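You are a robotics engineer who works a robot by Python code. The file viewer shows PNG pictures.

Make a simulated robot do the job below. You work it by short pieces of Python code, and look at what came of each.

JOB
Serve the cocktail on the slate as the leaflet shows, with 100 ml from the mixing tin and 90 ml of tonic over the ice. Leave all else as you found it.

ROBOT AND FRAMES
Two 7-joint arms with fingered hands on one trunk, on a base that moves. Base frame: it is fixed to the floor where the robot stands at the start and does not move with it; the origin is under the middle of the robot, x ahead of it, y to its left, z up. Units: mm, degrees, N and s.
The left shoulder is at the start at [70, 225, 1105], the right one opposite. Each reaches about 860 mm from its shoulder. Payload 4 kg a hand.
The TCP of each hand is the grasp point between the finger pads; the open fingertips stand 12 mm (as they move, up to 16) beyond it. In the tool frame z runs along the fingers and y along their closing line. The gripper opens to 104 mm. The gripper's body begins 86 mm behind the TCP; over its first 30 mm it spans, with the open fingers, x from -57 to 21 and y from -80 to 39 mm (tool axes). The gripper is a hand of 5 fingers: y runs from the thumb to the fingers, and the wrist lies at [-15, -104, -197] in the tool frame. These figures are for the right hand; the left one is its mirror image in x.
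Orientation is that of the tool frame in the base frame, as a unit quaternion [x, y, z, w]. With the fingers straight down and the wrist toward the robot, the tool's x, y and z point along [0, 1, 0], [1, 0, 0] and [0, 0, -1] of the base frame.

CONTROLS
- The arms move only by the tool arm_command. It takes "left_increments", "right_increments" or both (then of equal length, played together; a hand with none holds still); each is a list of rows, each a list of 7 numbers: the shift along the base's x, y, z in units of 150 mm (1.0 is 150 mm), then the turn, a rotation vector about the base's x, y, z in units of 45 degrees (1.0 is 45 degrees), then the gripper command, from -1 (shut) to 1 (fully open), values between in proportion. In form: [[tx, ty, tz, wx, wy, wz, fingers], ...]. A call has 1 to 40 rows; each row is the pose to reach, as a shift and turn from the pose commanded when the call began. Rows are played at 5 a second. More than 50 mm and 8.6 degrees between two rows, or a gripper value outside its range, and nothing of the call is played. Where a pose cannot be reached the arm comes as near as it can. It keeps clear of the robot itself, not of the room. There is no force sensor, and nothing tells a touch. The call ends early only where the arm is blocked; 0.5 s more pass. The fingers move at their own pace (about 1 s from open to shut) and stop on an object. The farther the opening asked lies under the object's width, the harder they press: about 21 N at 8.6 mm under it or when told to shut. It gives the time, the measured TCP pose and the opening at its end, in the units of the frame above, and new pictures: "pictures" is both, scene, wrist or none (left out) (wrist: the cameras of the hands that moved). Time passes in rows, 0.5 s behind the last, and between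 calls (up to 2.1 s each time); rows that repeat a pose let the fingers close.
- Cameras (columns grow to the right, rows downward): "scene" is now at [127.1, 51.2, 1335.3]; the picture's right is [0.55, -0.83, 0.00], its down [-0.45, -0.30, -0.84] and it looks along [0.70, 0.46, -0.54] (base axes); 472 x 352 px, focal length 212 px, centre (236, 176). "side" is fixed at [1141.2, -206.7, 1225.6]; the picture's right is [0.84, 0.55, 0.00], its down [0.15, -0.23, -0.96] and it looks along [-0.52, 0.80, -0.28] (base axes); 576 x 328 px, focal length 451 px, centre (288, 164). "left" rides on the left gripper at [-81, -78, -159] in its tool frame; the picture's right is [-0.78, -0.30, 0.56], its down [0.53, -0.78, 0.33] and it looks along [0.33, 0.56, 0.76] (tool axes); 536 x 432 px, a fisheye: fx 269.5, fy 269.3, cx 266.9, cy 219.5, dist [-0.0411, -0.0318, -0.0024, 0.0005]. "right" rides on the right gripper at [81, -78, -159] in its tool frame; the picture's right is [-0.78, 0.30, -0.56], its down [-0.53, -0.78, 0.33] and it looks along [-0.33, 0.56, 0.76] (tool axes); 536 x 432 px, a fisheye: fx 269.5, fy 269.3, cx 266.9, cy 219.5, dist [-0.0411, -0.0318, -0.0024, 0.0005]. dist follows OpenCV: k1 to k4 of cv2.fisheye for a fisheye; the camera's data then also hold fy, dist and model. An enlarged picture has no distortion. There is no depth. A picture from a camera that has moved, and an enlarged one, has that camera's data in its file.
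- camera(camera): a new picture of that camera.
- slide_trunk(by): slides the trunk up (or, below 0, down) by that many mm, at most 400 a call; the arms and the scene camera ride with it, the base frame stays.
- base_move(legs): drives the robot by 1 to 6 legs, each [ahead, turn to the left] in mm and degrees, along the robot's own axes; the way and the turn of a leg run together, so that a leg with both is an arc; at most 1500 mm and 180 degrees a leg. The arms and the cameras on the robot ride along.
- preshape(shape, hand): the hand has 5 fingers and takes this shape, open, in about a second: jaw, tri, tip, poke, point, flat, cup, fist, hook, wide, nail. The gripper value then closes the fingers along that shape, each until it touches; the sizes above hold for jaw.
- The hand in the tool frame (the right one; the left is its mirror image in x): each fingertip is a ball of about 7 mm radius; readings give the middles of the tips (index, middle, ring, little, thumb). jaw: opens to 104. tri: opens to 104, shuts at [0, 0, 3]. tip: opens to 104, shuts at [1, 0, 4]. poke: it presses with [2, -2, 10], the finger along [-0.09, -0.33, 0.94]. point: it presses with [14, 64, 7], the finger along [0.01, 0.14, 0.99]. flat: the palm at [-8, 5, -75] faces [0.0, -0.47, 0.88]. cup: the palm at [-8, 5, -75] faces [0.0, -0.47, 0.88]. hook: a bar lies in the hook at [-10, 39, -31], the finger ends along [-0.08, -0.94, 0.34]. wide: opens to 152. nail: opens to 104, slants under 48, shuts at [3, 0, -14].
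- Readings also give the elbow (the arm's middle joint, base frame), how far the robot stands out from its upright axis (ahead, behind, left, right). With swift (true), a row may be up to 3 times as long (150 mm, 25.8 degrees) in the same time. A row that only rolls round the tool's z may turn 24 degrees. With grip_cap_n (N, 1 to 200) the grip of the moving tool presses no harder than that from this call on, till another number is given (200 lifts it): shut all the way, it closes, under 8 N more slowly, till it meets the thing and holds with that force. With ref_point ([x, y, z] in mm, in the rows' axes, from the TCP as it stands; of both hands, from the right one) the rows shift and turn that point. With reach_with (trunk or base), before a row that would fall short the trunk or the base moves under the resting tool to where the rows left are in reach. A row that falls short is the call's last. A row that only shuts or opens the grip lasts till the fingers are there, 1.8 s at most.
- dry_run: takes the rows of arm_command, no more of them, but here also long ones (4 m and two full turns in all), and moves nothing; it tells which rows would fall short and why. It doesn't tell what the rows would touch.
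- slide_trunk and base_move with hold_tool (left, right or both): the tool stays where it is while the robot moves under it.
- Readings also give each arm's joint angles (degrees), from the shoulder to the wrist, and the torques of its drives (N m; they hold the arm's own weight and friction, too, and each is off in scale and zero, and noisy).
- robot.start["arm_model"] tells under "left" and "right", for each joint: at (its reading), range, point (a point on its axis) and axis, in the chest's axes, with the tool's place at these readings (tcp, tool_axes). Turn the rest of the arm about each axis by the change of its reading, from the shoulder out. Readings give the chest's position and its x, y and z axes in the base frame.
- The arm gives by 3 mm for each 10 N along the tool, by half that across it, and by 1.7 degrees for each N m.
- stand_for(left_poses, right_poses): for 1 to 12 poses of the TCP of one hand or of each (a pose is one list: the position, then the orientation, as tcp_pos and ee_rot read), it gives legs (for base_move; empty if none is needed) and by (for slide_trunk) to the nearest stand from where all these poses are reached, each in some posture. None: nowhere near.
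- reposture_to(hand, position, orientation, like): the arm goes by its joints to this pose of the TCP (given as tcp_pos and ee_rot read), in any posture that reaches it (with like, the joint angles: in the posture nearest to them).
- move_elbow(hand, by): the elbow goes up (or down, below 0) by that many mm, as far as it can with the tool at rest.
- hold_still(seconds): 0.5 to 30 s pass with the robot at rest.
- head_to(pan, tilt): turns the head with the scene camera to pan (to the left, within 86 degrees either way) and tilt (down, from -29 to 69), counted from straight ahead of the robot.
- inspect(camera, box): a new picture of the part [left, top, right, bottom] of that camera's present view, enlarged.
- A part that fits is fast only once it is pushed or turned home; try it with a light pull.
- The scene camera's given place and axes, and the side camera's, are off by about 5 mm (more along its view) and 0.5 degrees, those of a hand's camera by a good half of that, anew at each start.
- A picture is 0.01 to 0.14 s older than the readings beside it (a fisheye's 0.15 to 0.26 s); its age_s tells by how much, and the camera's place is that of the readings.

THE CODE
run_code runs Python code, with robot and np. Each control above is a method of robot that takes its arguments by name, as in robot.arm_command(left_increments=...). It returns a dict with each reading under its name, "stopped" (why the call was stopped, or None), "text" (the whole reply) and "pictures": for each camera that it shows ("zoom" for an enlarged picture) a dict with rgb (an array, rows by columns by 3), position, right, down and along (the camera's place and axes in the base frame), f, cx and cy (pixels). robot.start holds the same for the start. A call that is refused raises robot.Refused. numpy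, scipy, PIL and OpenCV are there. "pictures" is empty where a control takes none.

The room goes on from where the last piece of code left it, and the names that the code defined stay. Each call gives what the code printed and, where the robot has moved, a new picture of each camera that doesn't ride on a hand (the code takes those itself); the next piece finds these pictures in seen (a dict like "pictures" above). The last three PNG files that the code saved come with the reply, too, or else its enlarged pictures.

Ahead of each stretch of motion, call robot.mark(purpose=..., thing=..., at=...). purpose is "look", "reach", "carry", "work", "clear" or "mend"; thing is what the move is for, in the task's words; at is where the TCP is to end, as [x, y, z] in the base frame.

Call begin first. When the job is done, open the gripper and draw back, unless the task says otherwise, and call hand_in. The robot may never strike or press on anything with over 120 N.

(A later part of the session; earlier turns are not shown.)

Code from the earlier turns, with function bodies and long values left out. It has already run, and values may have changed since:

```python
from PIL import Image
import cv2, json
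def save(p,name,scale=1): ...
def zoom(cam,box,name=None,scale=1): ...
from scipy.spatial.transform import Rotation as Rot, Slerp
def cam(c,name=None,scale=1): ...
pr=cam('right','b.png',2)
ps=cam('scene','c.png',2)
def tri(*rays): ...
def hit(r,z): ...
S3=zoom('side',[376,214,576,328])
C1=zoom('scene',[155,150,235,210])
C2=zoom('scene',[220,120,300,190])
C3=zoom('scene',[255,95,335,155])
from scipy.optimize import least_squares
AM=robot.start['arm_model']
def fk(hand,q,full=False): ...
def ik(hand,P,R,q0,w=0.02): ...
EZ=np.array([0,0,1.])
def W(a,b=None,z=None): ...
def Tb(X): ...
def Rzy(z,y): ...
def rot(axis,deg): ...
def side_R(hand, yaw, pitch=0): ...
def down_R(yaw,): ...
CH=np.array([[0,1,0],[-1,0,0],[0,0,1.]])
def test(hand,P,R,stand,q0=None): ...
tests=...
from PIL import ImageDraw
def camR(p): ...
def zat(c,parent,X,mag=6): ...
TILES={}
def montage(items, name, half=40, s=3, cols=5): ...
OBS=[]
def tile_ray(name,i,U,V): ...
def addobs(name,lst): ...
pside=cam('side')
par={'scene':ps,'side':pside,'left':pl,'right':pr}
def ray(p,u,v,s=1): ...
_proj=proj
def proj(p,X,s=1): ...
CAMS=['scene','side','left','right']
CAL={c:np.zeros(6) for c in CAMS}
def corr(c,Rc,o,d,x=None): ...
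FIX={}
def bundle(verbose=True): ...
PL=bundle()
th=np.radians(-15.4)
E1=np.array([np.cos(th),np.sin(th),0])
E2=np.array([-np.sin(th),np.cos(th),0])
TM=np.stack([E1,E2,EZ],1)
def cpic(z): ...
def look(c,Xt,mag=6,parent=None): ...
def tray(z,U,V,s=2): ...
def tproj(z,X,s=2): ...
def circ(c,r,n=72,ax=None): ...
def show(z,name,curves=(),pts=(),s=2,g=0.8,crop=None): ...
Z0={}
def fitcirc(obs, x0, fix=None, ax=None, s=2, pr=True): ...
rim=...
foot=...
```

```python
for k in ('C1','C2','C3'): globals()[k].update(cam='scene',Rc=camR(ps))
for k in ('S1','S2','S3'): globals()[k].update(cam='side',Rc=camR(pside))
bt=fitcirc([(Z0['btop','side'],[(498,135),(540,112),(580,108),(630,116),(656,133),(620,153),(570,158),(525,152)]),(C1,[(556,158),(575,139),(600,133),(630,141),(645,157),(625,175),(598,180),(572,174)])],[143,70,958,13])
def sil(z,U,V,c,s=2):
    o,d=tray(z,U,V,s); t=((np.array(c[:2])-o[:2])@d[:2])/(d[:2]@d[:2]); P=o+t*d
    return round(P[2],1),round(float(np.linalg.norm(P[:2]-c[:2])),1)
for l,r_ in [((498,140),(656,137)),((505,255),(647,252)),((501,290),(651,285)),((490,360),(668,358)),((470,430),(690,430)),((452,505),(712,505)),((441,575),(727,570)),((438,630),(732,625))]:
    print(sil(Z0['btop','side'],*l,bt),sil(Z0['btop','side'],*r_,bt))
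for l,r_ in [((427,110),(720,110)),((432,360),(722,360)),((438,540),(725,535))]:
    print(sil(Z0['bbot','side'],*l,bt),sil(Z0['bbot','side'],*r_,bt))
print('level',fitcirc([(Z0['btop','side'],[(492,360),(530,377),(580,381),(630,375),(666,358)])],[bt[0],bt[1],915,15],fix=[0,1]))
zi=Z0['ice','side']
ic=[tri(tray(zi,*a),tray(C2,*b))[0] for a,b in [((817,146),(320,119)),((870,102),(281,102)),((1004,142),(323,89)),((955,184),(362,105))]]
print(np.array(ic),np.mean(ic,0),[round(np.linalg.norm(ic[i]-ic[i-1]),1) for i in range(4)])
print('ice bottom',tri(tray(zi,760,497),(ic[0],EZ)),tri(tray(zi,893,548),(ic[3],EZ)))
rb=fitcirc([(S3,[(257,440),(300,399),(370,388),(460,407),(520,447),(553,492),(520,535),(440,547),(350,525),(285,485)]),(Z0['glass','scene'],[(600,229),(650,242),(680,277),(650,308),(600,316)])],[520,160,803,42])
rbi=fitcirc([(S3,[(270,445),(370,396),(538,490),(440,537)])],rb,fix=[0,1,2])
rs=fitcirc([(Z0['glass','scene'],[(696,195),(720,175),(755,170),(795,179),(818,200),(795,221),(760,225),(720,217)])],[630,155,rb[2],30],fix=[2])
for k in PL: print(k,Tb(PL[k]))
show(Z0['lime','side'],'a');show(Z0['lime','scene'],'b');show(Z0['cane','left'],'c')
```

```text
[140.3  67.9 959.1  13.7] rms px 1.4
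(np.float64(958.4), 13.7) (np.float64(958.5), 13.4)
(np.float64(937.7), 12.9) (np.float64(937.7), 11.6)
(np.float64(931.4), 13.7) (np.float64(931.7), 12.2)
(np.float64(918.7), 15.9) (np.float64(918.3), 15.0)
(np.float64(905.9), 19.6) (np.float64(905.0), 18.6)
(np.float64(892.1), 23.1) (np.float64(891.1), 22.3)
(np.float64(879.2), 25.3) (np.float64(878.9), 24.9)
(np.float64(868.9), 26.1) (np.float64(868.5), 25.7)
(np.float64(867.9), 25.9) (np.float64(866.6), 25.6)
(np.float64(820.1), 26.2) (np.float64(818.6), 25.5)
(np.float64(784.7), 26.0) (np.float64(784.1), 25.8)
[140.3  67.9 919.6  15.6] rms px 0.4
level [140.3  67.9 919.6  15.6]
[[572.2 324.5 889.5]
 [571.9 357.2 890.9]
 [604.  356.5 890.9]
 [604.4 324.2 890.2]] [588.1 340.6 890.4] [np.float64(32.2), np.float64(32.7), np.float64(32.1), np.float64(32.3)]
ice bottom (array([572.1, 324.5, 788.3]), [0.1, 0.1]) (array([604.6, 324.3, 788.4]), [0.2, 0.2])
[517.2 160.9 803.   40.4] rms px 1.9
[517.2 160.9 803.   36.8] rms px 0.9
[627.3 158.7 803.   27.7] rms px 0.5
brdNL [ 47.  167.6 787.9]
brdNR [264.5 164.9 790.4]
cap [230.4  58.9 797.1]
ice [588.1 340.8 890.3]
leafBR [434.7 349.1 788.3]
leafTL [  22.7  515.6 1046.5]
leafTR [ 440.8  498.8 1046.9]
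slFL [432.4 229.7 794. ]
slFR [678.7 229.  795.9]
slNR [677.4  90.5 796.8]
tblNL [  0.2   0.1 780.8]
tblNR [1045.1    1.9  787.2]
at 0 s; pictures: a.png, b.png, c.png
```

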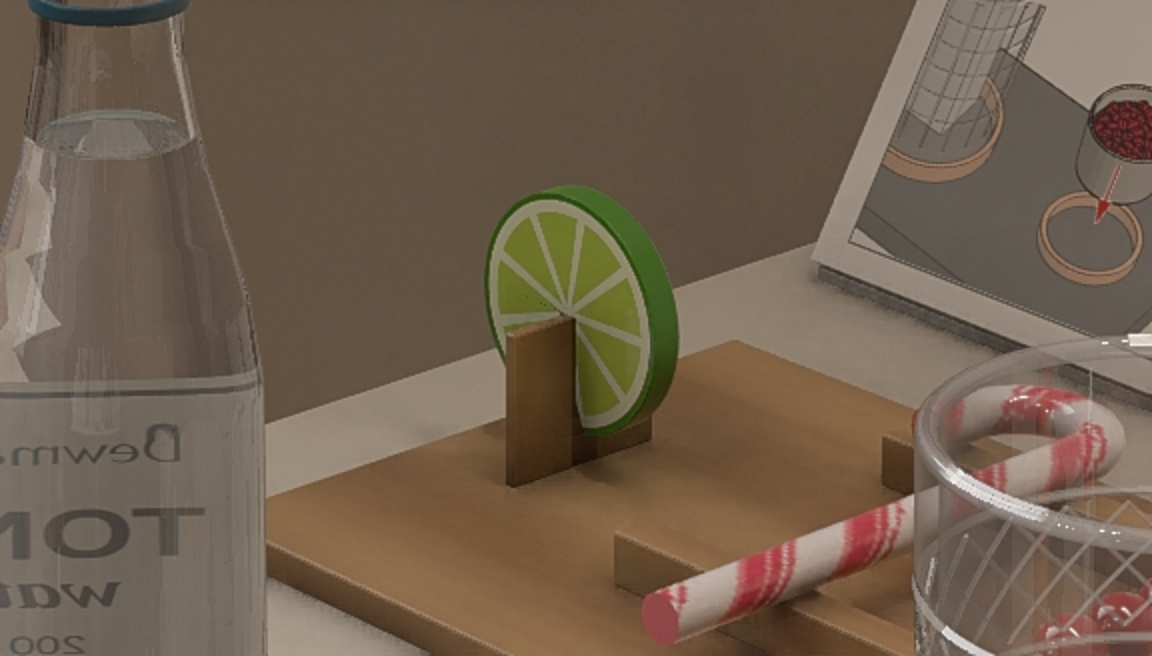

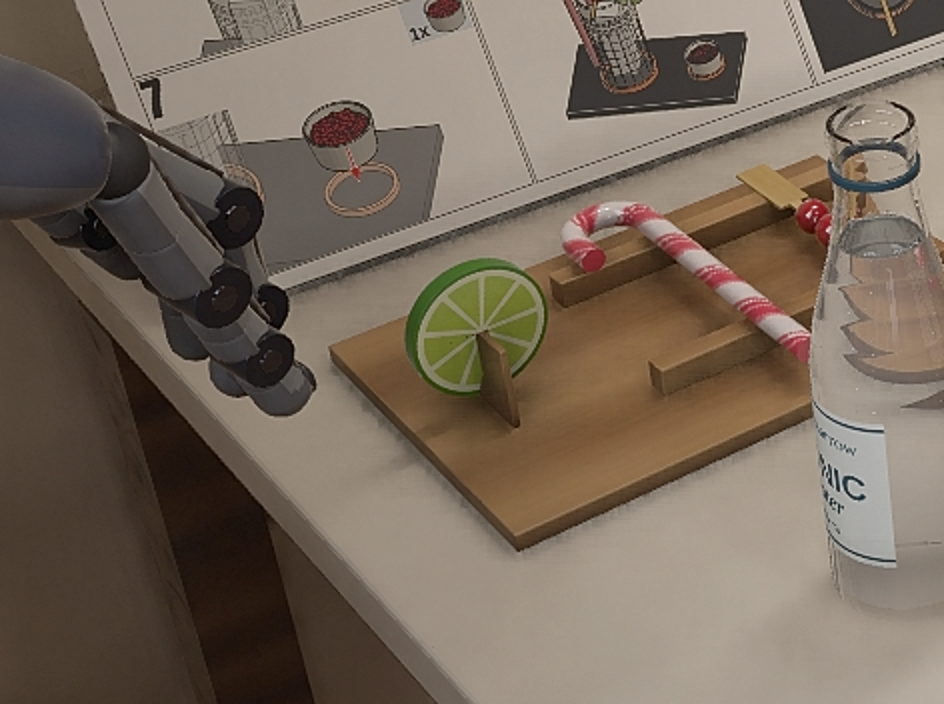

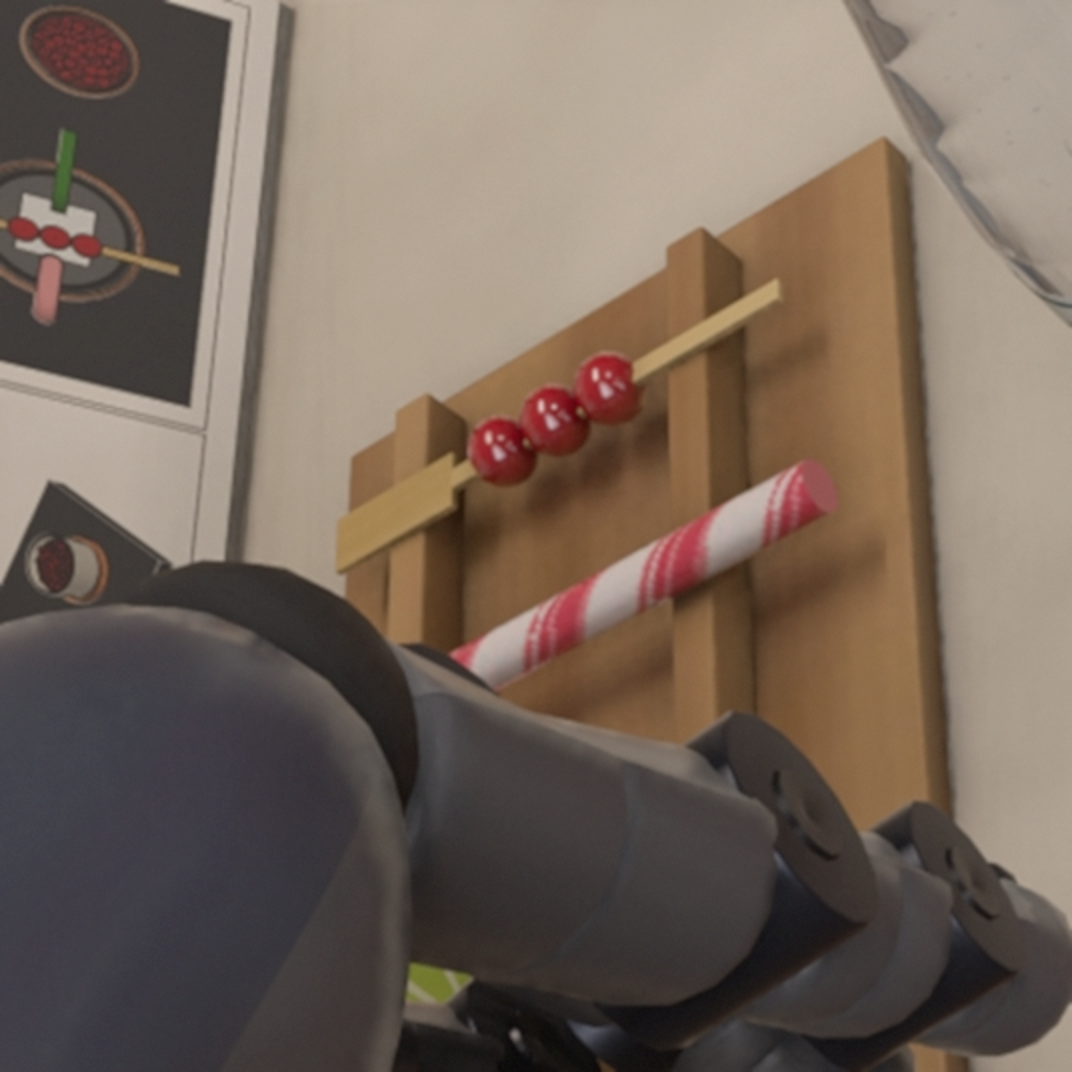

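```python
ST={'r':robot.start}
CMD={}
def meas(hand,r=None):
    r=r or ST['r']; return Tb(r[hand+'_tcp_pos']), TM.T@Rot.from_quat(r[hand+'_ee_rot']).as_matrix()
GR={'left':1.0,'right':1.0}
def sync(hands=('left','right')):
    for h in hands: CMD[h]=meas(h)
sync()
def gw(w,full=104.): return float(np.clip(2*w/full-1,-1,1))
def plan(hand,wps,smooth=2.5,start=None,g0=None):
    # wps: (P,R or None,g or None,v mm/row[,w deg/row]) table frame
    P0,R0=start or CMD[hand]; Ps=[np.array(P0,float)]; Rs=[R0]; gs=[GR[hand] if g0 is None else g0]; ts=[0.]
    for w in wps:
        P=Ps[-1] if w[0] is None else np.array(w[0],float); R=Rs[-1] if w[1] is None else w[1]; g=gs[-1] if w[2] is None else w[2]
        v=w[3]; wm=w[4] if len(w)>4 else 7.8
        ang=np.degrees(np.linalg.norm(Rot.from_matrix(R@Rs[-1].T).as_rotvec()))
        ts.append(ts[-1]+max(np.linalg.norm(P-Ps[-1])/v,ang/wm,0.05)); Ps.append(P);Rs.append(R);gs.append(g)
    ts=np.array(ts); Ps=np.array(Ps); sl=Slerp(ts,Rot.from_matrix(np.array(Rs)))
    T=ts[-1]+smooth; n=int(np.ceil(T-1e-6)); out=[]
    for i in range(1,n+1):
        tt=np.clip(i*T/n-np.linspace(0,smooth,11),0,ts[-1])
        out.append((np.array([np.interp(tt,ts,Ps[:,k]).mean() for k in range(3)]),sl(tt).mean().as_matrix(),float(np.interp(tt,ts,gs).mean())))
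    return out
def rows(hand,pl):
    P0,R0=CMD[hand]; out=[]; prev=np.zeros(3)
    for P,R,g in pl:
        rv=Rot.from_matrix(TM@R@R0.T@TM.T).as_rotvec(); a=np.linalg.norm(rv)
        if a>1e-6:
            alt=rv/a*(a-2*np.pi)
            if np.linalg.norm(alt-prev)<np.linalg.norm(rv-prev): rv=alt
        prev=rv
        out.append([float(x) for x in np.r_[TM@(P-P0)/150,np.degrees(rv)/45,np.clip(g,-1,1)]])
    return out
def status(r=None):
    r=r or ST['r']
    print('t',r['time_s'],'stopped',r['stopped'])
    for h in('left','right'):
        P,R=meas(h,r); e=np.degrees(Rot.from_matrix(R@CMD[h][1].T).as_rotvec())
        print(h,P,'err',P-CMD[h][0],e,'w',r[h+'_gripper_width'],'q',r[h+'_joint angles'],'elbow',Tb(r[h+'_elbow']))
def pack(left,right):
    n=max(len(left or []),len(right or [])); kw={}
    for h,p in(('left',left),('right',right)):
        if p: kw[h+'_increments']=rows(h,list(p)+[p[-1]]*(n-len(p)))
    return kw
def dry(left=None,right=None):
    r=robot.dry_run(**pack(left,right)); print(r['text']); return r
def go(left=None,right=None,quiet=False,**kw):
    r=robot.arm_command(**pack(left,right),**kw); ST['r']=r
    for h,p in(('left',left),('right',right)):
        if p: CMD[h]=(p[-1][0],p[-1][1]); GR[h]=p[-1][2]
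    if r['stopped'] or 'short' in r['text']: print(r['text'])
    if not quiet: status()
    return r
def mark(purpose,thing,Pt): robot.mark(purpose=purpose,thing=thing,at=[float(x) for x in W(Pt)])
# level constraint in the bundle
LEVEL=[('tblNL','tblNR'),('slFL','slFR'),('slFR','slNR'),('brdNL','brdNR'),('leafTL','leafTR')]
def bundle(verbose=True):
    keys=sorted({o[0] for o in OBS if sum(1 for q in OBS if q[0]==o[0])>1 or o[0] in FIX})
    X0=np.array([FIX[k][0] if k in FIX else tri(*[(o[3],o[4]) for o in OBS if o[0]==k])[0] for k in keys])
    ob=[o for o in OBS if o[0] in keys]
    sg={'scene':[3,3,6,.35,.35,.35],'side':[3,3,6,.35,.35,.35],'left':[1.8,1.8,3.2,.2,.2,.2],'right':[1.8,1.8,3.2,.2,.2,.2]}
    def f(x):
        X=x[24:].reshape(-1,3); r=[]
        for k,c,Rc,o,d in ob:
            i=CAMS.index(c); o2,d2=corr(c,Rc,o,d,x[6*i:6*i+6]); v=X[keys.index(k)]-o2
            r+=list(np.cross(v,d2)/(0.5+0.0008*np.linalg.norm(v)))
        for i,c in enumerate(CAMS): r+=list(x[6*i:6*i+6]/sg[c])
        for k in FIX:
            if k in keys: r+=list((X[keys.index(k)]-FIX[k][0])/FIX[k][1])
        for a,b in LEVEL: r.append((X[keys.index(a),2]-X[keys.index(b),2])/0.5)
        return np.array(r)
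    s=least_squares(f,np.r_[np.zeros(24),X0.ravel()])
    for i,c in enumerate(CAMS): CAL[c]=s.x[6*i:6*i+6]
    P={k:s.x[24:].reshape(-1,3)[i] for i,k in enumerate(keys)}
    if verbose:
        for c in CAMS: print(c,np.round(CAL[c],2).tolist())
        for k in keys: print(k,Tb(P[k]),[(ob[j][1][:2],round(float(np.linalg.norm(s.fun[3*j:3*j+3])),1)) for j in range(len(ob)) if ob[j][0]==k])
    return P
PL=bundle()
STAND=np.array([470,-380,0.])
def now_rel(P,R):  # pose wanted at the stand -> same robot-relative pose now (table frame)
    return Tb(CH@(np.array(P,float)-STAND)), TM.T@CH@R
PLr,RLr=now_rel([250,-70,985],side_R('left',-50))
PRr,RRr=now_rel([690,30,1075],down_R(0))
print(W(PLr),W(PRr))
pL=plan('left',[(PLr,RLr,1,35)]); pR=plan('right',[(PRr,RRr,1,30)])
print(len(pL),len(pR)); dry(pL,pR)
for z in (450,750): print(hit(ray(pr,765,355,2),z),hit(ray(pr,790,325,2),z))
```

```text
scene [-2.58, 1.24, -8.32, -0.5, -0.1, -0.21]
side [-0.3, 0.1, 2.04, -0.09, -0.09, 0.04]
left [0.05, -0.8, 1.99, -0.23, -0.11, 0.01]
right [0.4, -0.4, 0.23, -0.01, 0.02, 0.17]
brdNL [ 45.3 166.6 789.4] [('le', 0.3), ('sc', 0.5)]
brdNR [264.3 166.  789.4] [('si', 0.1), ('le', 0.2), ('ri', 0.1), ('sc', 0.1)]
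cap [230.1  59.5 796.5] [('si', 0.1), ('ri', 0.4), ('sc', 0.4)]
ice [590.4 343.7 888.3] [('le', 0.1), ('sc', 0.1)]
leafBR [434.9 350.7 787. ] [('si', 0.3), ('le', 0.7), ('ri', 0.6), ('sc', 0.6)]
leafTL [  22.6  517.6 1046.1] [('si', 0.2), ('le', 0.3), ('sc', 0.4)]
leafTR [ 441.4  500.7 1046.1] [('si', 0.1), ('le', 0.4), ('sc', 0.6)]
slFL [432.5 230.5 793.2] [('si', 0.1), ('sc', 0.1)]
slFR [681.6 231.8 793.2] [('le', 0.3), ('ri', 0.4), ('sc', 0.5)]
slNR [681.7  93.2 793.2] [('le', 0.3), ('ri', 0.2), ('sc', 0.2)]
tblNL [ -0.4   0.6 780.7] [('si', 0.1), ('le', 0.3), ('ri', 0.2), ('sc', 0.3)]
tblNR [1058.2    5.2  780.8] [('le', 0.4), ('ri', 0.3)]
[310. 220. 985.] [ 410. -220. 1075.]
15 14
left hand would fall short: row 9, 10, 11, 12, 13, 14, 15 (row 9: joint 4 at its end (1 is at the shoulder); short by 4.0 mm and 1.0 degrees; the last pose is in reach with the trunk moved by 100.0 mm; with reach_with the robot looks for a place from which the rows are in reach)
left fingertips at the last pose, as now bent (base frame): [[355.0, 254.0, 992.0], [357.0, 254.0, 975.0], [355.0, 257.0, 958.0], [340.0, 270.0, 943.0], [265.0, 179.0, 986.0]]
right fingertips at the last pose, as now bent (base frame): [[467.0, -214.0, 1072.0], [468.0, -231.0, 1071.0], [468.0, -248.0, 1075.0], [466.0, -263.0, 1094.0], [350.0, -220.0, 1073.0]]
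[1861.8 -887.6  450. ] [ 2223.6 -1076.8   450. ]
[1307.2 -481.4  750. ] [1529.6 -597.7  750. ]
at 0 s; pictures: scene, side
```

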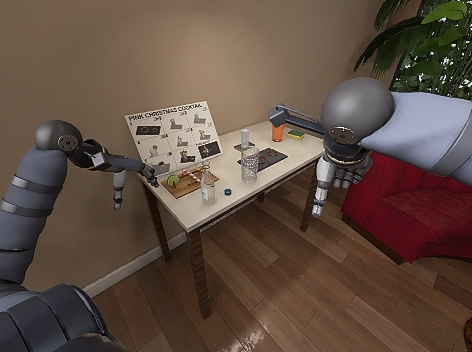

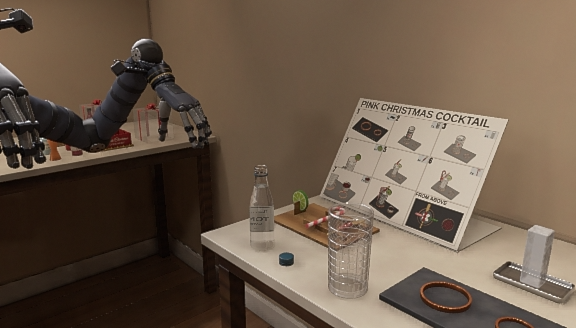

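```python
PLr,RLr=now_rel([275,-65,905],side_R('left',-45))
pL=plan('left',[(PLr,RLr,1,32)]); pR=plan('right',[(PRr,RRr,1,26)])
print(len(pL),len(pR)); dry(pL,pR)
def simlegs(legs,x0):
    x=np.array(x0,float); out=[x.copy()]
    for L,t in legs:
        for i in range(50):
            h=np.radians(x[2]+t/100); x[0]+=L/50*np.cos(h); x[1]+=L/50*np.sin(h); x[2]+=t/50; out.append(x.copy())
    return np.array(out)
x0=list(Tb([0,0,0])[:2])+[15.4]; print(x0)
for t1 in (-20,-30,-40):
    s=least_squares(lambda y: simlegs([(y[0],t1),(y[1],74.6-t1)],x0)[-1,:2]-STAND[:2],[400,500])
    tr=simlegs([(s.x[0],t1),(s.x[1],74.6-t1)],x0); h=np.radians(tr[:,2])
    print(t1,s.x,'min b',tr[:,1].min())
    for n,(f,l) in {'tip':(370,245),'elbow':(0,450),'elbow2':(-100,400)}.items():
        a=tr[:,0]+f*np.cos(h)-l*np.sin(h); b=tr[:,1]+f*np.sin(h)+l*np.cos(h); print(' ',n,round(b.max()),round(a[b.argmax()]))
```

```text
16 15
left hand would fall short: row 9, 10, 11, 12, 13, 14, 15, 16 (row 9: joint 4 at its end (1 is at the shoulder); short by 5.0 mm and 1.0 degrees; the last pose is in reach with the trunk moved by 50.0 mm; with reach_with the robot looks for a place from which the rows are in reach)
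left fingertips at the last pose, as now bent (base frame): [[357.0, 233.0, 912.0], [358.0, 233.0, 895.0], [356.0, 236.0, 878.0], [341.0, 248.0, 863.0], [274.0, 151.0, 906.0]]
right fingertips at the last pose, as now bent (base frame): [[467.0, -214.0, 1072.0], [468.0, -231.0, 1071.0], [468.0, -248.0, 1075.0], [466.0, -263.0, 1094.0], [350.0, -220.0, 1073.0]]
[np.float64(-314.18688781126735), np.float64(-580.268558106908), 15.4]
-20 [637.9 232.8] min b -580.268558106908
  tip 4 325
  elbow -65 163
  elbow2 -112 172
-30 [536.  370.8] min b -583.1285377571863
  tip -8 266
  elbow -94 -37
  elbow2 -140 -48
-40 [429.7 514.8] min b -637.3797572254948
  tip -10 225
  elbow -108 -154
  elbow2 -153 -155
at 0 s; pictures: scene, side
```

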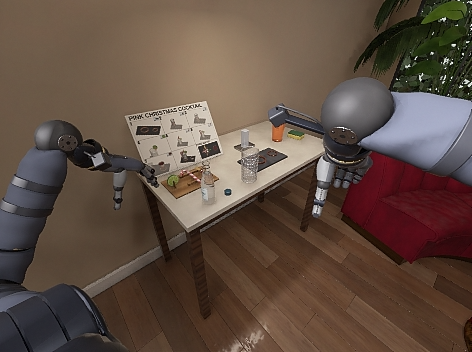

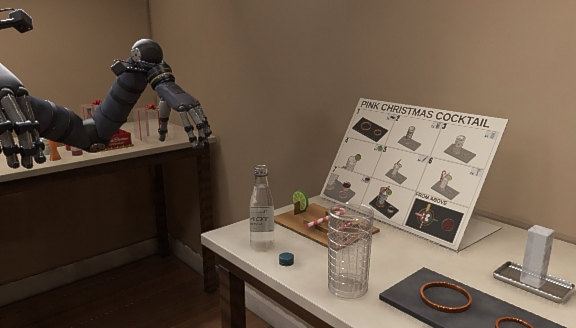

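```python
tests2=[('left','ready',[275,-65,905],side_R('left',-45)),('left','botready',[100,-20,875],side_R('left',-25))]+tests
for stand in ([470,-380,1205],):
    for h,n,P,R in tests2:
        q,e,el=test(h,P,R,stand); print(n,q,round(e,1),el)
for q4 in (144,135,120,90,30,2):
    q=np.array(AM['left']['at']); q[3]=q4; p=fk('left',q,True)[2]; print(q4,np.linalg.norm(p[5]-p[1]))
```

```text
ready [-48.4 -23.   22.3 127.6 109.3 -42.3 -22. ] 0.0 [ 367.1 -527.5  987.6]
botready [-23.2 -23.   50.1 115.4 101.4 -42.6  -9.7] 0.0 [ 360.  -420.6  915.3]
glass [-27.2  -3.1 -13.7 113.5  64.5   8.6  16.8] 0.0 [ 267.7 -443.5  903.3]
ring [-11.9 -23.  -19.7  92.9  59.8  13.9   4.9] 0.0 [ 380.3 -354.   906.4]
ice [  82.1   23.1  -99.3   66.3 -123.8   52.  -121.2] 0.0 [ 806.5   -2.2 1159.1]
ice up [  99.3   29.9  -91.3  110.3 -117.9   84.5  -97.9] 0.0 [ 842.3  -17.8 1252.3]
tin [   7.4    9.6   10.6   80.7 -137.1   -0.1 -124.9] 0.0 [ 754.  -248.6  885.5]
tinpour [  0.1  14.1 -14.8  96.5  11.3  33.6  15.5] 0.0 [ 770.7 -290.2  883.7]
bottle [-29.2   3.4  10.3 113.1  67.9  10.3  30.5] 0.1 [ 221.7 -453.5  908. ]
botpour [  6.3  13.1 -28.9  91.7  19.3  36.3  -5.9] 0.0 [ 179.4 -257.5  885.4]
lime [ 26.3  25.2   2.3  83.5  26.3 -74.4  -5. ] 0.0 [ 103.6 -160.1  946.8]
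lime2 [  39.1  -17.   -39.5   92.1  -12.  -104.4   38.1] 0.0 [ 353.7 -101.4  972.7]
pick [ 55.5  10.6  -2.1  33.2  44.5 -93.8 -96.8] 0.1 [ 185.   -31.5 1037.6]
pick2 [  50.5   -7.4  -21.7   72.5   47.2 -100.6  -50.6] 0.0 [ 295.   -46.6 1011.7]
cane [  43.6    0.9  -30.3   48.9  -38.7 -108.2  102.2] 0.0 [250.1 -70.  977.9]
cane2 [  60.2   -2.7  -22.5    7.1  100.3 -105.   -25. ] 26.0 [ 268.3  -15.3 1057.3]
bowl [  77.    93.1 -115.1   98.2 -110.4   15.9 -160.2] 0.0 [1025.8 -312.  1196.6]
bowl2 [  76.6   42.8 -107.7  107.2 -149.    60.4  -92.1] 0.0 [ 905.4  -63.4 1139.8]
144 236.5718971308665
135 282.4762710855369
120 355.0728717561222
90 481.0711211433683
30 628.6344136525368
2 640.6806256006671
at 0 s; pictures: none, as the robot has not moved
```

```python
mark('reach','glass',[275,-65,905])
r=robot.slide_trunk(by=100); ST['r']=r; sync(); status()
pL=plan('left',[(PLr,RLr,1,36)]); pR=plan('right',[(PRr,RRr,1,30)])
d=dry(pL,pR)
if 'short' not in d['text']: go(pL,pR)
print(ST['r']['text'])
```

```text
t 1.8 stopped None
left [-113.8   22.8 1075.8] err [0. 0. 0.] [0. 0. 0.] w 103.4 q [-17.6, 58.2, 61.0, 116.6, 75.0, -99.8, -1.8] elbow [-420.3  -74.8 1048.4]
right [ 146.7 -364.6 1169.1] err [0. 0. 0.] [0. 0. 0.] w 103.6 q [109.9, 5.5, -82.9, 93.1, -106.7, 96.1, -94.4] elbow [ 118.2 -707.9 1318.8]
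left hand would fall short: row 15 (row 15: the arm would meet the robot's body; short by 4.0 mm and 1.0 degrees; another posture of the arm reaches the last pose; with reach_with the robot looks for a place from which the rows are in reach)
left fingertips at the last pose, as now bent (base frame): [[356.0, 235.0, 910.0], [358.0, 235.0, 893.0], [356.0, 238.0, 876.0], [340.0, 249.0, 861.0], [273.0, 153.0, 904.0]]
right fingertips at the last pose, as now bent (base frame): [[468.0, -215.0, 1072.0], [469.0, -232.0, 1071.0], [469.0, -249.0, 1075.0], [467.0, -264.0, 1094.0], [351.0, -221.0, 1073.0]]
time_s: 1.8
left_tcp_pos: [353.3, 528.2, 1075.8]
left_ee_rot: [0.707, 0.708, 0.0, 0.0]
left_gripper_width: 103.4
left_shape: jaw
left_fingertips: [[-5.8, 57.9, 3.5], [11.3, 58.8, 4.3], [28.1, 60.4, 0.5], [43.5, 56.9, -19.2], [-0.7, -58.9, 2.2]]
left_joint angles: [-17.6, 58.2, 61.0, 116.6, 75.0, -99.8, -1.8]
left_joint torques: [3.82, 14.18, 5.81, 2.07, 0.11, 0.71, 0.0]
left_elbow: [31.9, 515.5, 1048.4]
right_tcp_pos: [501.6, 85.5, 1169.1]
right_ee_rot: [0.707, 0.707, -0.001, 0.0]
right_gripper_width: 103.6
right_shape: jaw
right_fingertips: [[6.1, 58.0, 3.1], [-10.7, 59.1, 4.7], [-27.7, 59.6, 0.0], [-42.6, 56.6, -18.4], [-0.2, -58.6, 1.9]]
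right_joint angles: [109.9, 5.5, -82.9, 93.1, -106.7, 96.1, -94.4]
right_joint torques: [15.6, 2.34, 6.39, -2.14, -0.39, 0.26, -0.1]
right_elbow: [383.0, -237.9, 1318.8]
trunk travel left (down, up): [-700.0, 240.0]
robot x, y, heading: [1.6, -1.9, -0.2]
stands out: [578.0, 270.0, 594.0, 308.0]
chest position: [-0.3, 0.7, 1204.2]
chest axes: [[1.0, 0.0, -0.0005], [0.0, 1.0, -0.0004], [0.0005, 0.0004, 1.0]]
head pan, tilt: [33.5, 32.8]
at 2 s; pictures: scene, side
```

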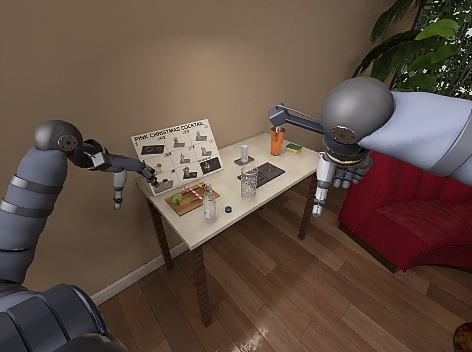

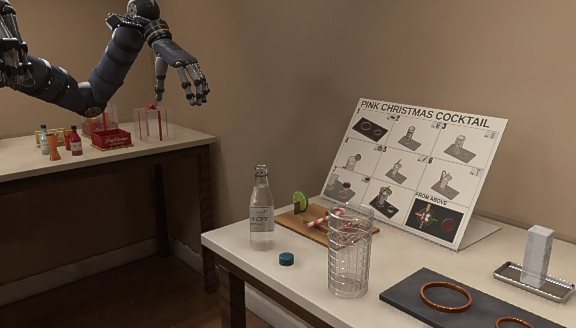

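```python
PLr,RLr=now_rel([245,-55,915],side_R('left',-50))
pL=plan('left',[(PLr,RLr,1,36)]); pR=plan('right',[(PRr,RRr,1,30)])
d=dry(pL,pR)
if 'short' not in d['text']: go(pL,pR)
print(ST['r']['stands out'],ST['r']['left_elbow'],ST['r']['right_elbow'])
```

```text
every row is in reach
left fingertips at the last pose, as now bent (base frame): [[369.0, 261.0, 920.0], [371.0, 261.0, 903.0], [369.0, 264.0, 886.0], [355.0, 277.0, 871.0], [279.0, 186.0, 914.0]]
right fingertips at the last pose, as now bent (base frame): [[468.0, -215.0, 1072.0], [469.0, -232.0, 1071.0], [469.0, -249.0, 1075.0], [467.0, -264.0, 1094.0], [351.0, -221.0, 1073.0]]
t 5.8 stopped None
left [ -63.6 -277.8  914.5] err [-3.  -0.7 -0.5] [ 0.  0. -0.] w 103.4 q [-48.2, -6.7, 21.8, 127.3, 116.0, -35.9, -17.1] elbow [-524.2 -435.2  971.6]
right [ 142.2 -684.9 1073.8] err [ 2.7 -1.4 -1.2] [ 0. -0. -0.] w 103.6 q [100.0, 69.4, -84.0, 142.2, -111.0, 85.7, -106.9] elbow [   18.6 -1034.6  1231.4]
[487.0, 270.0, 363.0, 589.0] [-164.0, 195.6, 971.6] [200.2, -526.4, 1231.4]
at 6 s; pictures: scene, side
```

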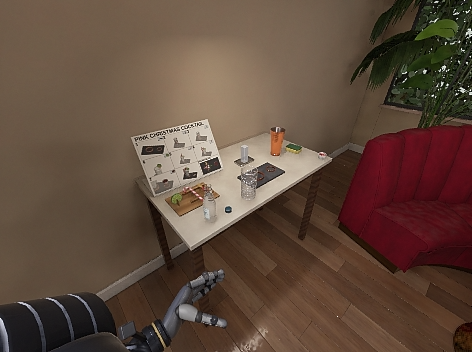

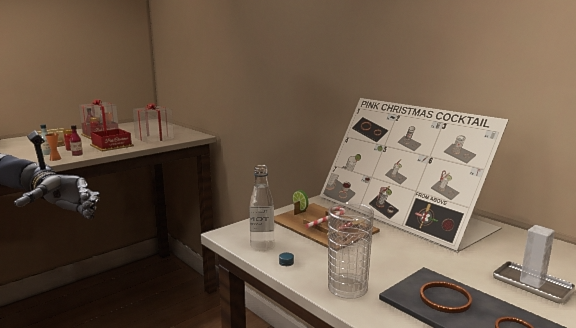

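```python
ps1=cam('scene'); Z1={}
for k,X in [('tin',[830,290,865]),('bowl',[1000,55,800])]: Z1[k]=look('scene',X,6,ps1)
show(Z1['tin'],'a'); show(Z1['bowl'],'b')
t1=-33; STAND=np.array([470,-375,0.])
s=least_squares(lambda y: simlegs([(y[0],t1),(y[1],74.6-t1)],x0)[-1,:2]-STAND[:2],[400,500]); print(s.x)
mark('reach','glass',[245,-50,915])
r=robot.base_move(legs=[[float(s.x[0]),t1],[float(s.x[1]),74.6-t1]]); ST['r']=r; sync(); status()
print(r['text']); print(Tb(r['chest position']))
```

```text
[497.8 423. ]
t 13.1 stopped None
left [252.1 -44.1 913.4] err [0. 0. 0.] [0. 0. 0.] w 103.4 q [-48.2, -6.7, 21.8, 127.3, 115.7, -35.9, -17.0] elbow [ 271.5 -532.9  971.9]
right [ 700.    33.9 1072.6] err [0. 0. 0.] [0. 0. 0.] w 103.6 q [99.9, 69.2, -83.9, 142.0, -111.0, 85.8, -106.9] elbow [1002.4 -182.3 1229.5]
time_s: 13.1
left_tcp_pos: [688.3, 366.5, 913.4]
left_ee_rot: [-0.143, 0.694, 0.142, 0.691]
left_gripper_width: 103.4
left_shape: jaw
left_fingertips: [[-5.8, 57.9, 3.5], [11.3, 58.8, 4.3], [28.1, 60.4, 0.5], [43.5, 56.9, -19.2], [-0.7, -58.9, 2.2]]
left_joint angles: [-48.2, -6.7, 21.8, 127.3, 115.7, -35.9, -17.0]
left_joint torques: [-4.09, 1.19, 1.38, 7.23, 0.6, -0.37, -0.09]
left_elbow: [577.2, -109.9, 971.9]
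right_tcp_pos: [1140.9, 322.8, 1072.6]
right_ee_rot: [0.145, 0.989, -0.002, 0.001]
right_gripper_width: 103.6
right_shape: jaw
right_fingertips: [[6.1, 58.0, 3.1], [-10.7, 59.1, 4.7], [-27.7, 59.6, 0.0], [-42.6, 56.6, -18.4], [-0.2, -58.6, 1.9]]
right_joint angles: [99.9, 69.2, -83.9, 142.0, -111.0, 85.8, -106.9]
right_joint torques: [8.3, -0.48, 4.96, -1.29, -0.47, -0.03, -0.07]
right_elbow: [1375.0, 34.0, 1229.5]
trunk travel left (down, up): [-700.0, 240.0]
robot x, y, heading: [807.8, -10.1, 73.4]
stands out: [489.0, 270.0, 363.0, 588.0]
chest position: [811.4, -8.2, 1204.0]
chest axes: [[0.2855, 0.9584, -0.0013], [-0.9584, 0.2855, -0.0003], [0.0, 0.0013, 1.0]]
head pan, tilt: [33.5, 32.8]
cut short: leg 2
[ 470.3 -372.7 1204. ]
at 13 s; pictures: scene, side, a.png, b.png
```

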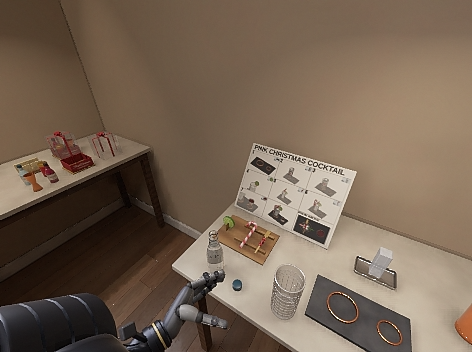

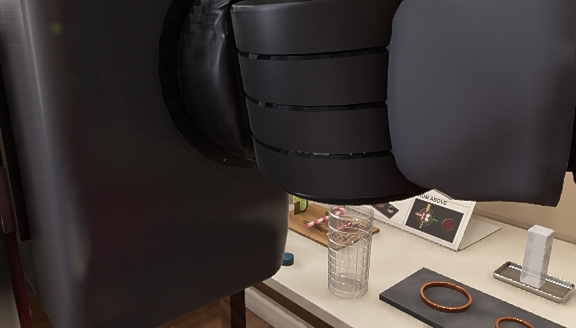

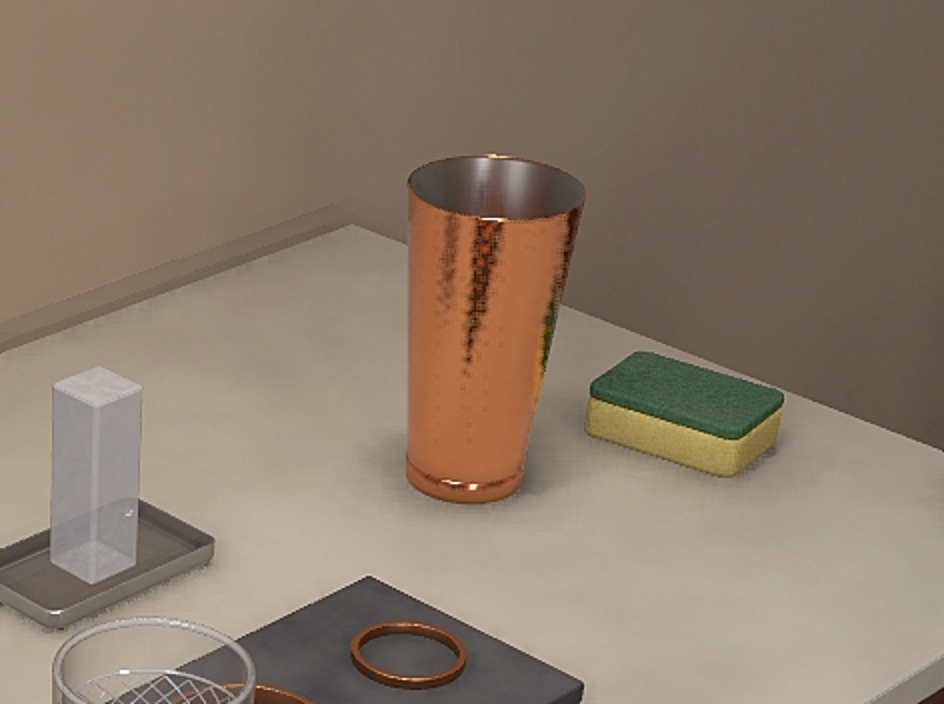

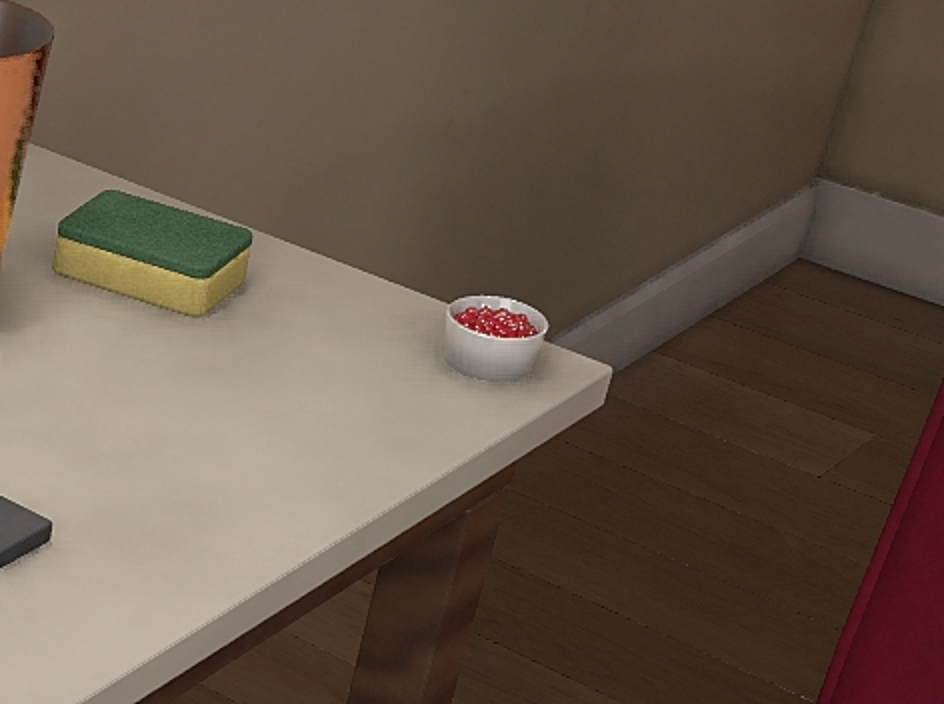

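```python
LM={k:PL[k] for k in PL}; LM['slNL']=W(432,92,793); LM['brdFL']=W(44,306,789); LM['brdFR']=W(263,306,789)
def lmshot(c,name,keys=None):
    p=cam(c); items=[]
    for k,X in LM.items():
        if keys and k not in keys: continue
        if (X-np.array(p['position']))@np.array(p['along'])<20: continue
        z=zat(c,p,X)
        if z is not None:
            # centre on the calibrated prediction
            items.append(((k,c),z,X))
    montage(items,name); return p
lmshot('scene','m1scene')
mark('look','slate',meas('left')[0])
r=robot.head_to(pan=-3,tilt=50); ST['r']=r
p2=lmshot('scene','m2scene'); pr2=lmshot('right','m2right')
```

```text
at 14 s; pictures: scene, side, m1scene.png, m2scene.png, m2right.png
```

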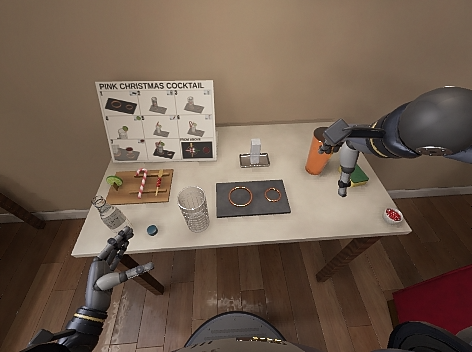

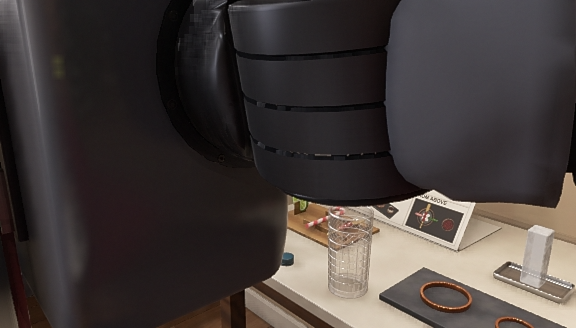

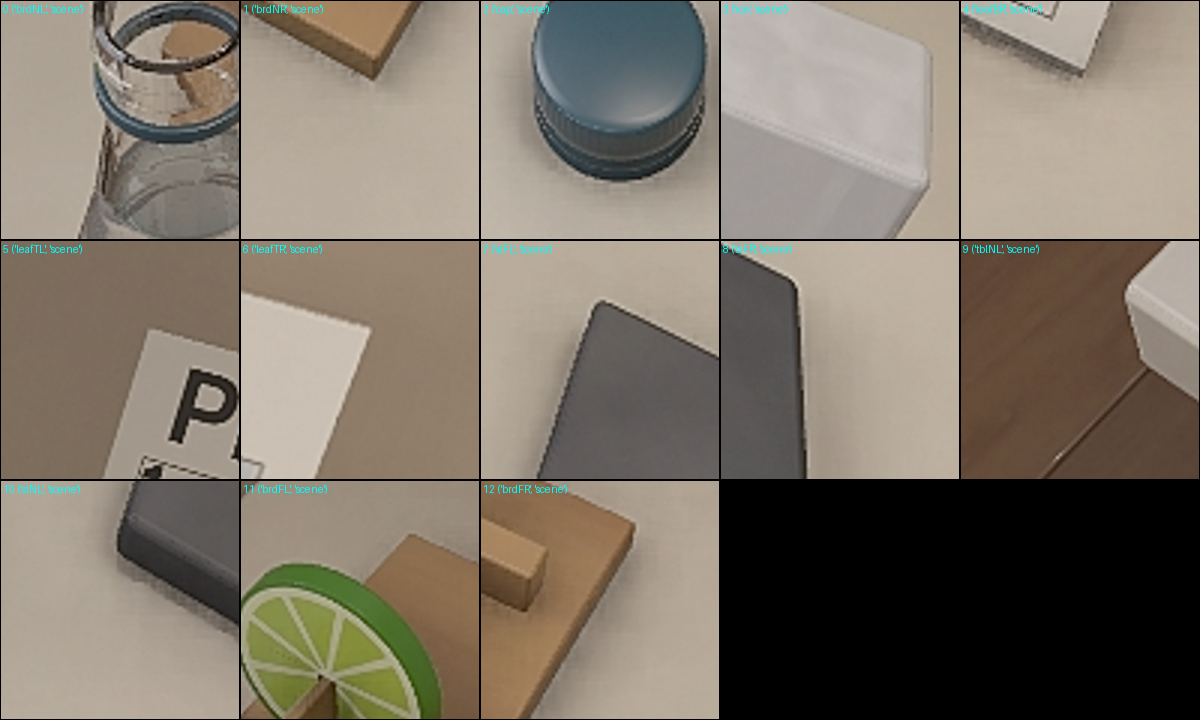

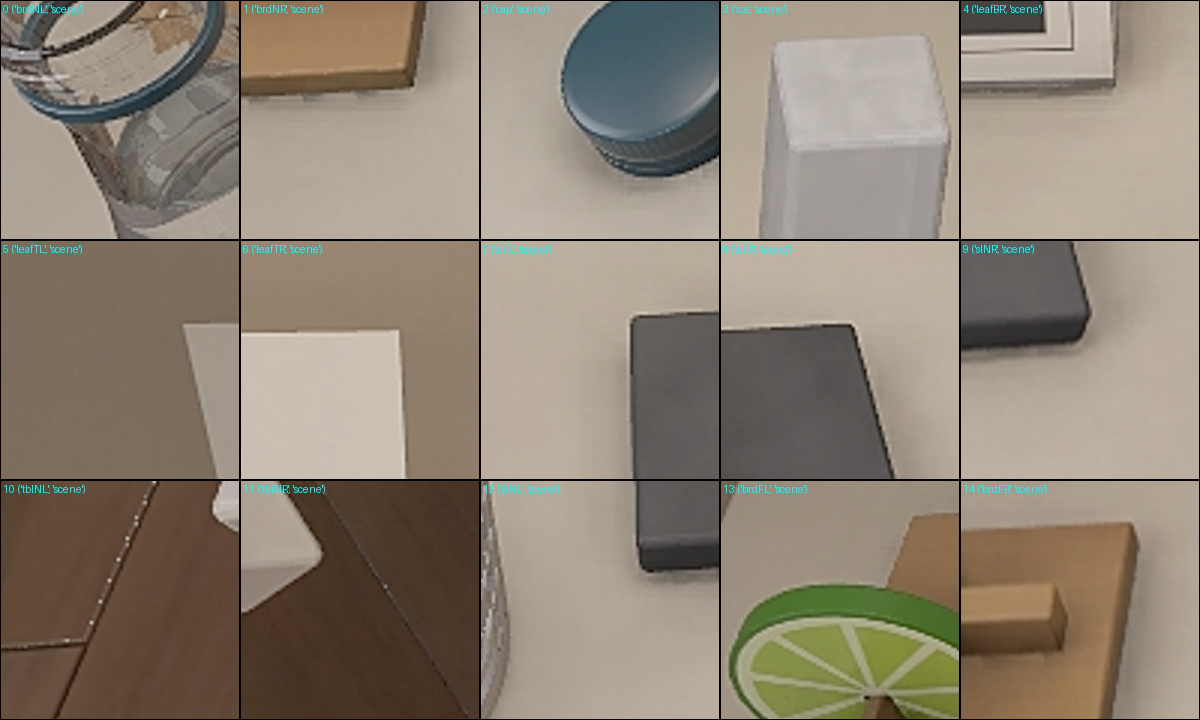

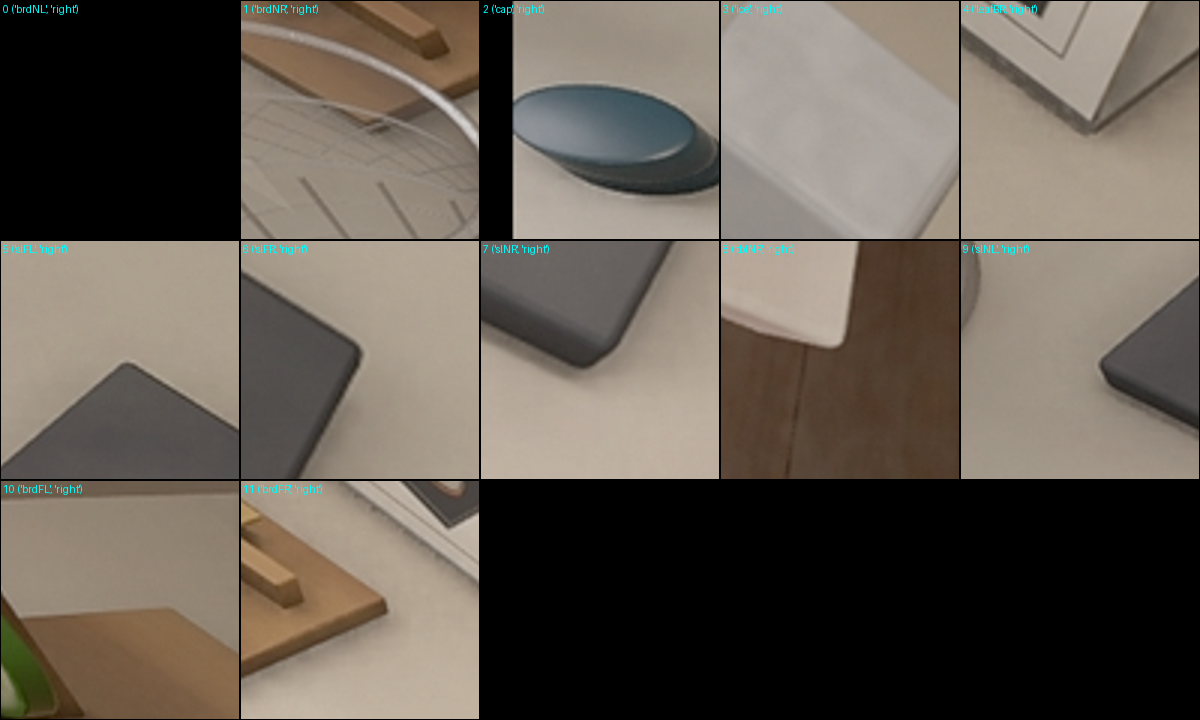

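```python
SHOT={}
OB2=[]
def addobs(name,lst):
    for i,U,V in lst:
        k,z=TILES[(name,i)][:2]; o,d=tile_ray(name,i,U,V); OB2.append((k[0],z['cam'],z['Rc'],o,d,name))
addobs('m0side',[(0,113,126),(2,562,146),(3,779,124),(5,118,391),(6,338,362),(8,876,393),(9,1078,381),(10,107,620)])
addobs('m0left',[(0,159,187),(1,452,211),(4,1098,122),(5,140,358),(7,610,375),(8,849,387),(9,1082,402),(10,135,641),(11,386,644),(12,612,556)])
addobs('m0right',[(0,96,139),(4,1064,142),(5,115,385),(6,343,373),(7,577,369),(9,1058,377),(10,143,609)])
addobs('m0scene',[(0,123,95),(1,361,124),(2,593,114),(4,1086,110),(5,134,346),(6,355,350),(7,598,339),(8,838,350),(9,1067,347),(10,120,592),(11,360,587)])
addobs('m1scene',[(1,376,63),(2,619,57),(4,1084,69),(5,149,328),(6,372,328),(7,598,298),(8,797,282),(9,1123,292),(10,121,520),(11,412,534),(12,636,522)])
addobs('m2scene',[(1,415,67),(3,857,90),(4,1114,79),(5,183,323),(6,400,330),(7,630,315),(8,854,324),(9,1092,315),(11,325,556),(12,636,541),(13,912,516),(14,1134,522)])
addobs('m2right',[(2,604,124),(4,1091,121),(5,127,361),(6,362,350),(7,612,348),(8,843,348),(9,1098,366),(10,172,607),(11,384,599)])
LEVEL+=[('slNL','slFL'),('brdFL','brdNL'),('brdFR','brdNR')]
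def bundle(verbose=True):
    keys=sorted({o[0] for o in OB2 if sum(1 for q in OB2 if q[0]==o[0])>1})
    X0=np.array([tri(*[(o[3],o[4]) for o in OB2 if o[0]==k])[0] for k in keys])
    ob=[o for o in OB2 if o[0] in keys]; shots=sorted({o[5] for o in ob}); ns=len(shots)
    sg={'scene':[3,3,6,.35,.35,.35],'side':[3,3,6,.35,.35,.35],'left':[1.8,1.8,3.2,.2,.2,.2],'right':[1.8,1.8,3.2,.2,.2,.2]}
    ki=np.array([keys.index(o[0]) for o in ob]); ci=np.array([CAMS.index(o[1]) for o in ob]); si=np.array([shots.index(o[5]) for o in ob])
    RC=np.array([o[2] for o in ob]); O=np.array([o[3] for o in ob]); D=np.einsum('nji,nj->ni',RC,np.array([o[4] for o in ob]))
    ss=np.array([[.01]*6 if 'side' in s else [.9,.9,.9,.07,.07,.07] for s in shots])
    def f(x):
        C=x[:24].reshape(4,6); S=x[24:24+6*ns].reshape(ns,6); X=x[24+6*ns:].reshape(-1,3)
        y=C[ci]+S[si]; o2=O+np.einsum('nij,nj->ni',RC,y[:,:3]); d2=np.einsum('nij,nj->ni',RC,Rot.from_rotvec(np.radians(y[:,3:])).apply(D))
        v=X[ki]-o2; r=[(np.cross(v,d2)/(0.3+0.0005*np.linalg.norm(v,axis=1))[:,None]).ravel(),(C/np.array([sg[c] for c in CAMS])).ravel(),(S/ss).ravel()]
        r.append([(X[keys.index(a),2]-X[keys.index(b),2])/0.4 for a,b in LEVEL if a in keys and b in keys])
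        return np.concatenate(r)
    s=least_squares(f,np.r_[np.zeros(24+6*ns),X0.ravel()])
    for i,c in enumerate(CAMS): CAL[c]=s.x[6*i:6*i+6]
    for i,c in enumerate(shots): SHOT[c]=s.x[24+6*i:30+6*i]
    P={k:s.x[24+6*ns:].reshape(-1,3)[i] for i,k in enumerate(keys)}
    if verbose:
        for c in CAMS: print(c,np.round(CAL[c],2).tolist())
        for c in shots: print(c,np.round(SHOT[c],2).tolist())
        for k in keys: print(k,Tb(P[k]),[(ob[j][5][1:4],round(float(np.linalg.norm(s.fun[3*j:3*j+3])),1)) for j in range(len(ob)) if ob[j][0]==k and np.linalg.norm(s.fun[3*j:3*j+3])>0.8])
    return P
def cpic(z):
    x=CAL[z['cam']]+SHOT.get(z.get('shot'),0); Rc=z['Rc']; Rd=Rc@Rot.from_rotvec(np.radians(x[3:])).as_matrix()@Rc.T
    q=dict(z); q['position']=np.array(z['position'])+Rc@x[:3]
    for k in('right','down','along'): q[k]=Rd@np.array(z[k])
    return q
for (k,c),z in Z0.items():
    if z is not None: z['shot']='m0'+c
for z in (C1,C2,C3): z['shot']='m0scene'
PL=bundle()
Z2={}
for k,X,m in [('glass',[374,78,870],5),('ring',[570,160,800],4),('tin',[830,290,865],5),('bowl',[1015,55,800],6),('board',[150,240,800],5),('ice',[588,340,850],6)]:
    Z2[k,'scene']=look('scene',X,m,p2); Z2[k,'scene']['shot']='m2scene'
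    z=look('right',X,m,pr2)
    if z is not None: z['shot']='m2right'; Z2[k,'right']=z
show(Z2['glass','scene'],'a'); show(Z2['ring','scene'],'b'); show(Z2['ring','right'],'c')
```

```text
scene [-1.9, 0.06, -8.61, -0.55, -0.19, -0.21]
side [-1.14, 0.22, 0.59, -0.11, 0.03, 0.04]
left [-0.06, -0.31, 2.18, -0.3, -0.15, 0.02]
right [0.29, -0.17, 1.19, -0.01, -0.1, 0.16]
m0left [-0.02, -0.08, 0.17, -0.04, -0.02, 0.0]
m0right [-0.02, -0.39, 0.29, 0.03, -0.01, 0.01]
m0scene [-0.09, 0.16, -0.38, -0.02, 0.01, -0.01]
m0side [-0.0, 0.0, 0.0, -0.0, 0.0, 0.0]
m1scene [0.29, -0.24, 0.27, 0.01, -0.01, 0.01]
m2right [0.09, 0.34, -0.2, -0.03, 0.0, 0.01]
m2scene [-0.38, 0.09, -0.09, -0.01, -0.01, -0.01]
brdFL [ 44.6 318.5 787.7] [('2sc', 0.9)]
brdFR [264.5 317.5 787.8] []
brdNL [ 45.1 168.7 787.7] []
brdNR [264.8 168.1 787.7] [('1sc', 0.8), ('2sc', 1.7)]
cap [230.2  60.3 795.4] [('0ri', 1.1), ('1sc', 1.6)]
ice [588.9 344.6 887.7] []
leafBR [435.7 353.9 785.3] [('0le', 1.4), ('0ri', 1.2), ('0sc', 1.0)]
leafTL [  22.3  521.3 1045.6] []
leafTR [ 442.4  504.  1045.5] []
slFL [432.7 233.  791.5] []
slFR [681.6 233.8 791.6] [('0ri', 1.2)]
slNL [433.3  94.1 791.4] [('1sc', 0.8), ('2sc', 1.1), ('2ri', 1.3)]
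slNR [682.2  95.2 791.6] [('2ri', 0.9)]
tblNL [ -0.7   1.9 779.3] []
tblNR [1057.1    7.   779.3] []
at 14 s; pictures: a.png, b.png, c.png
```

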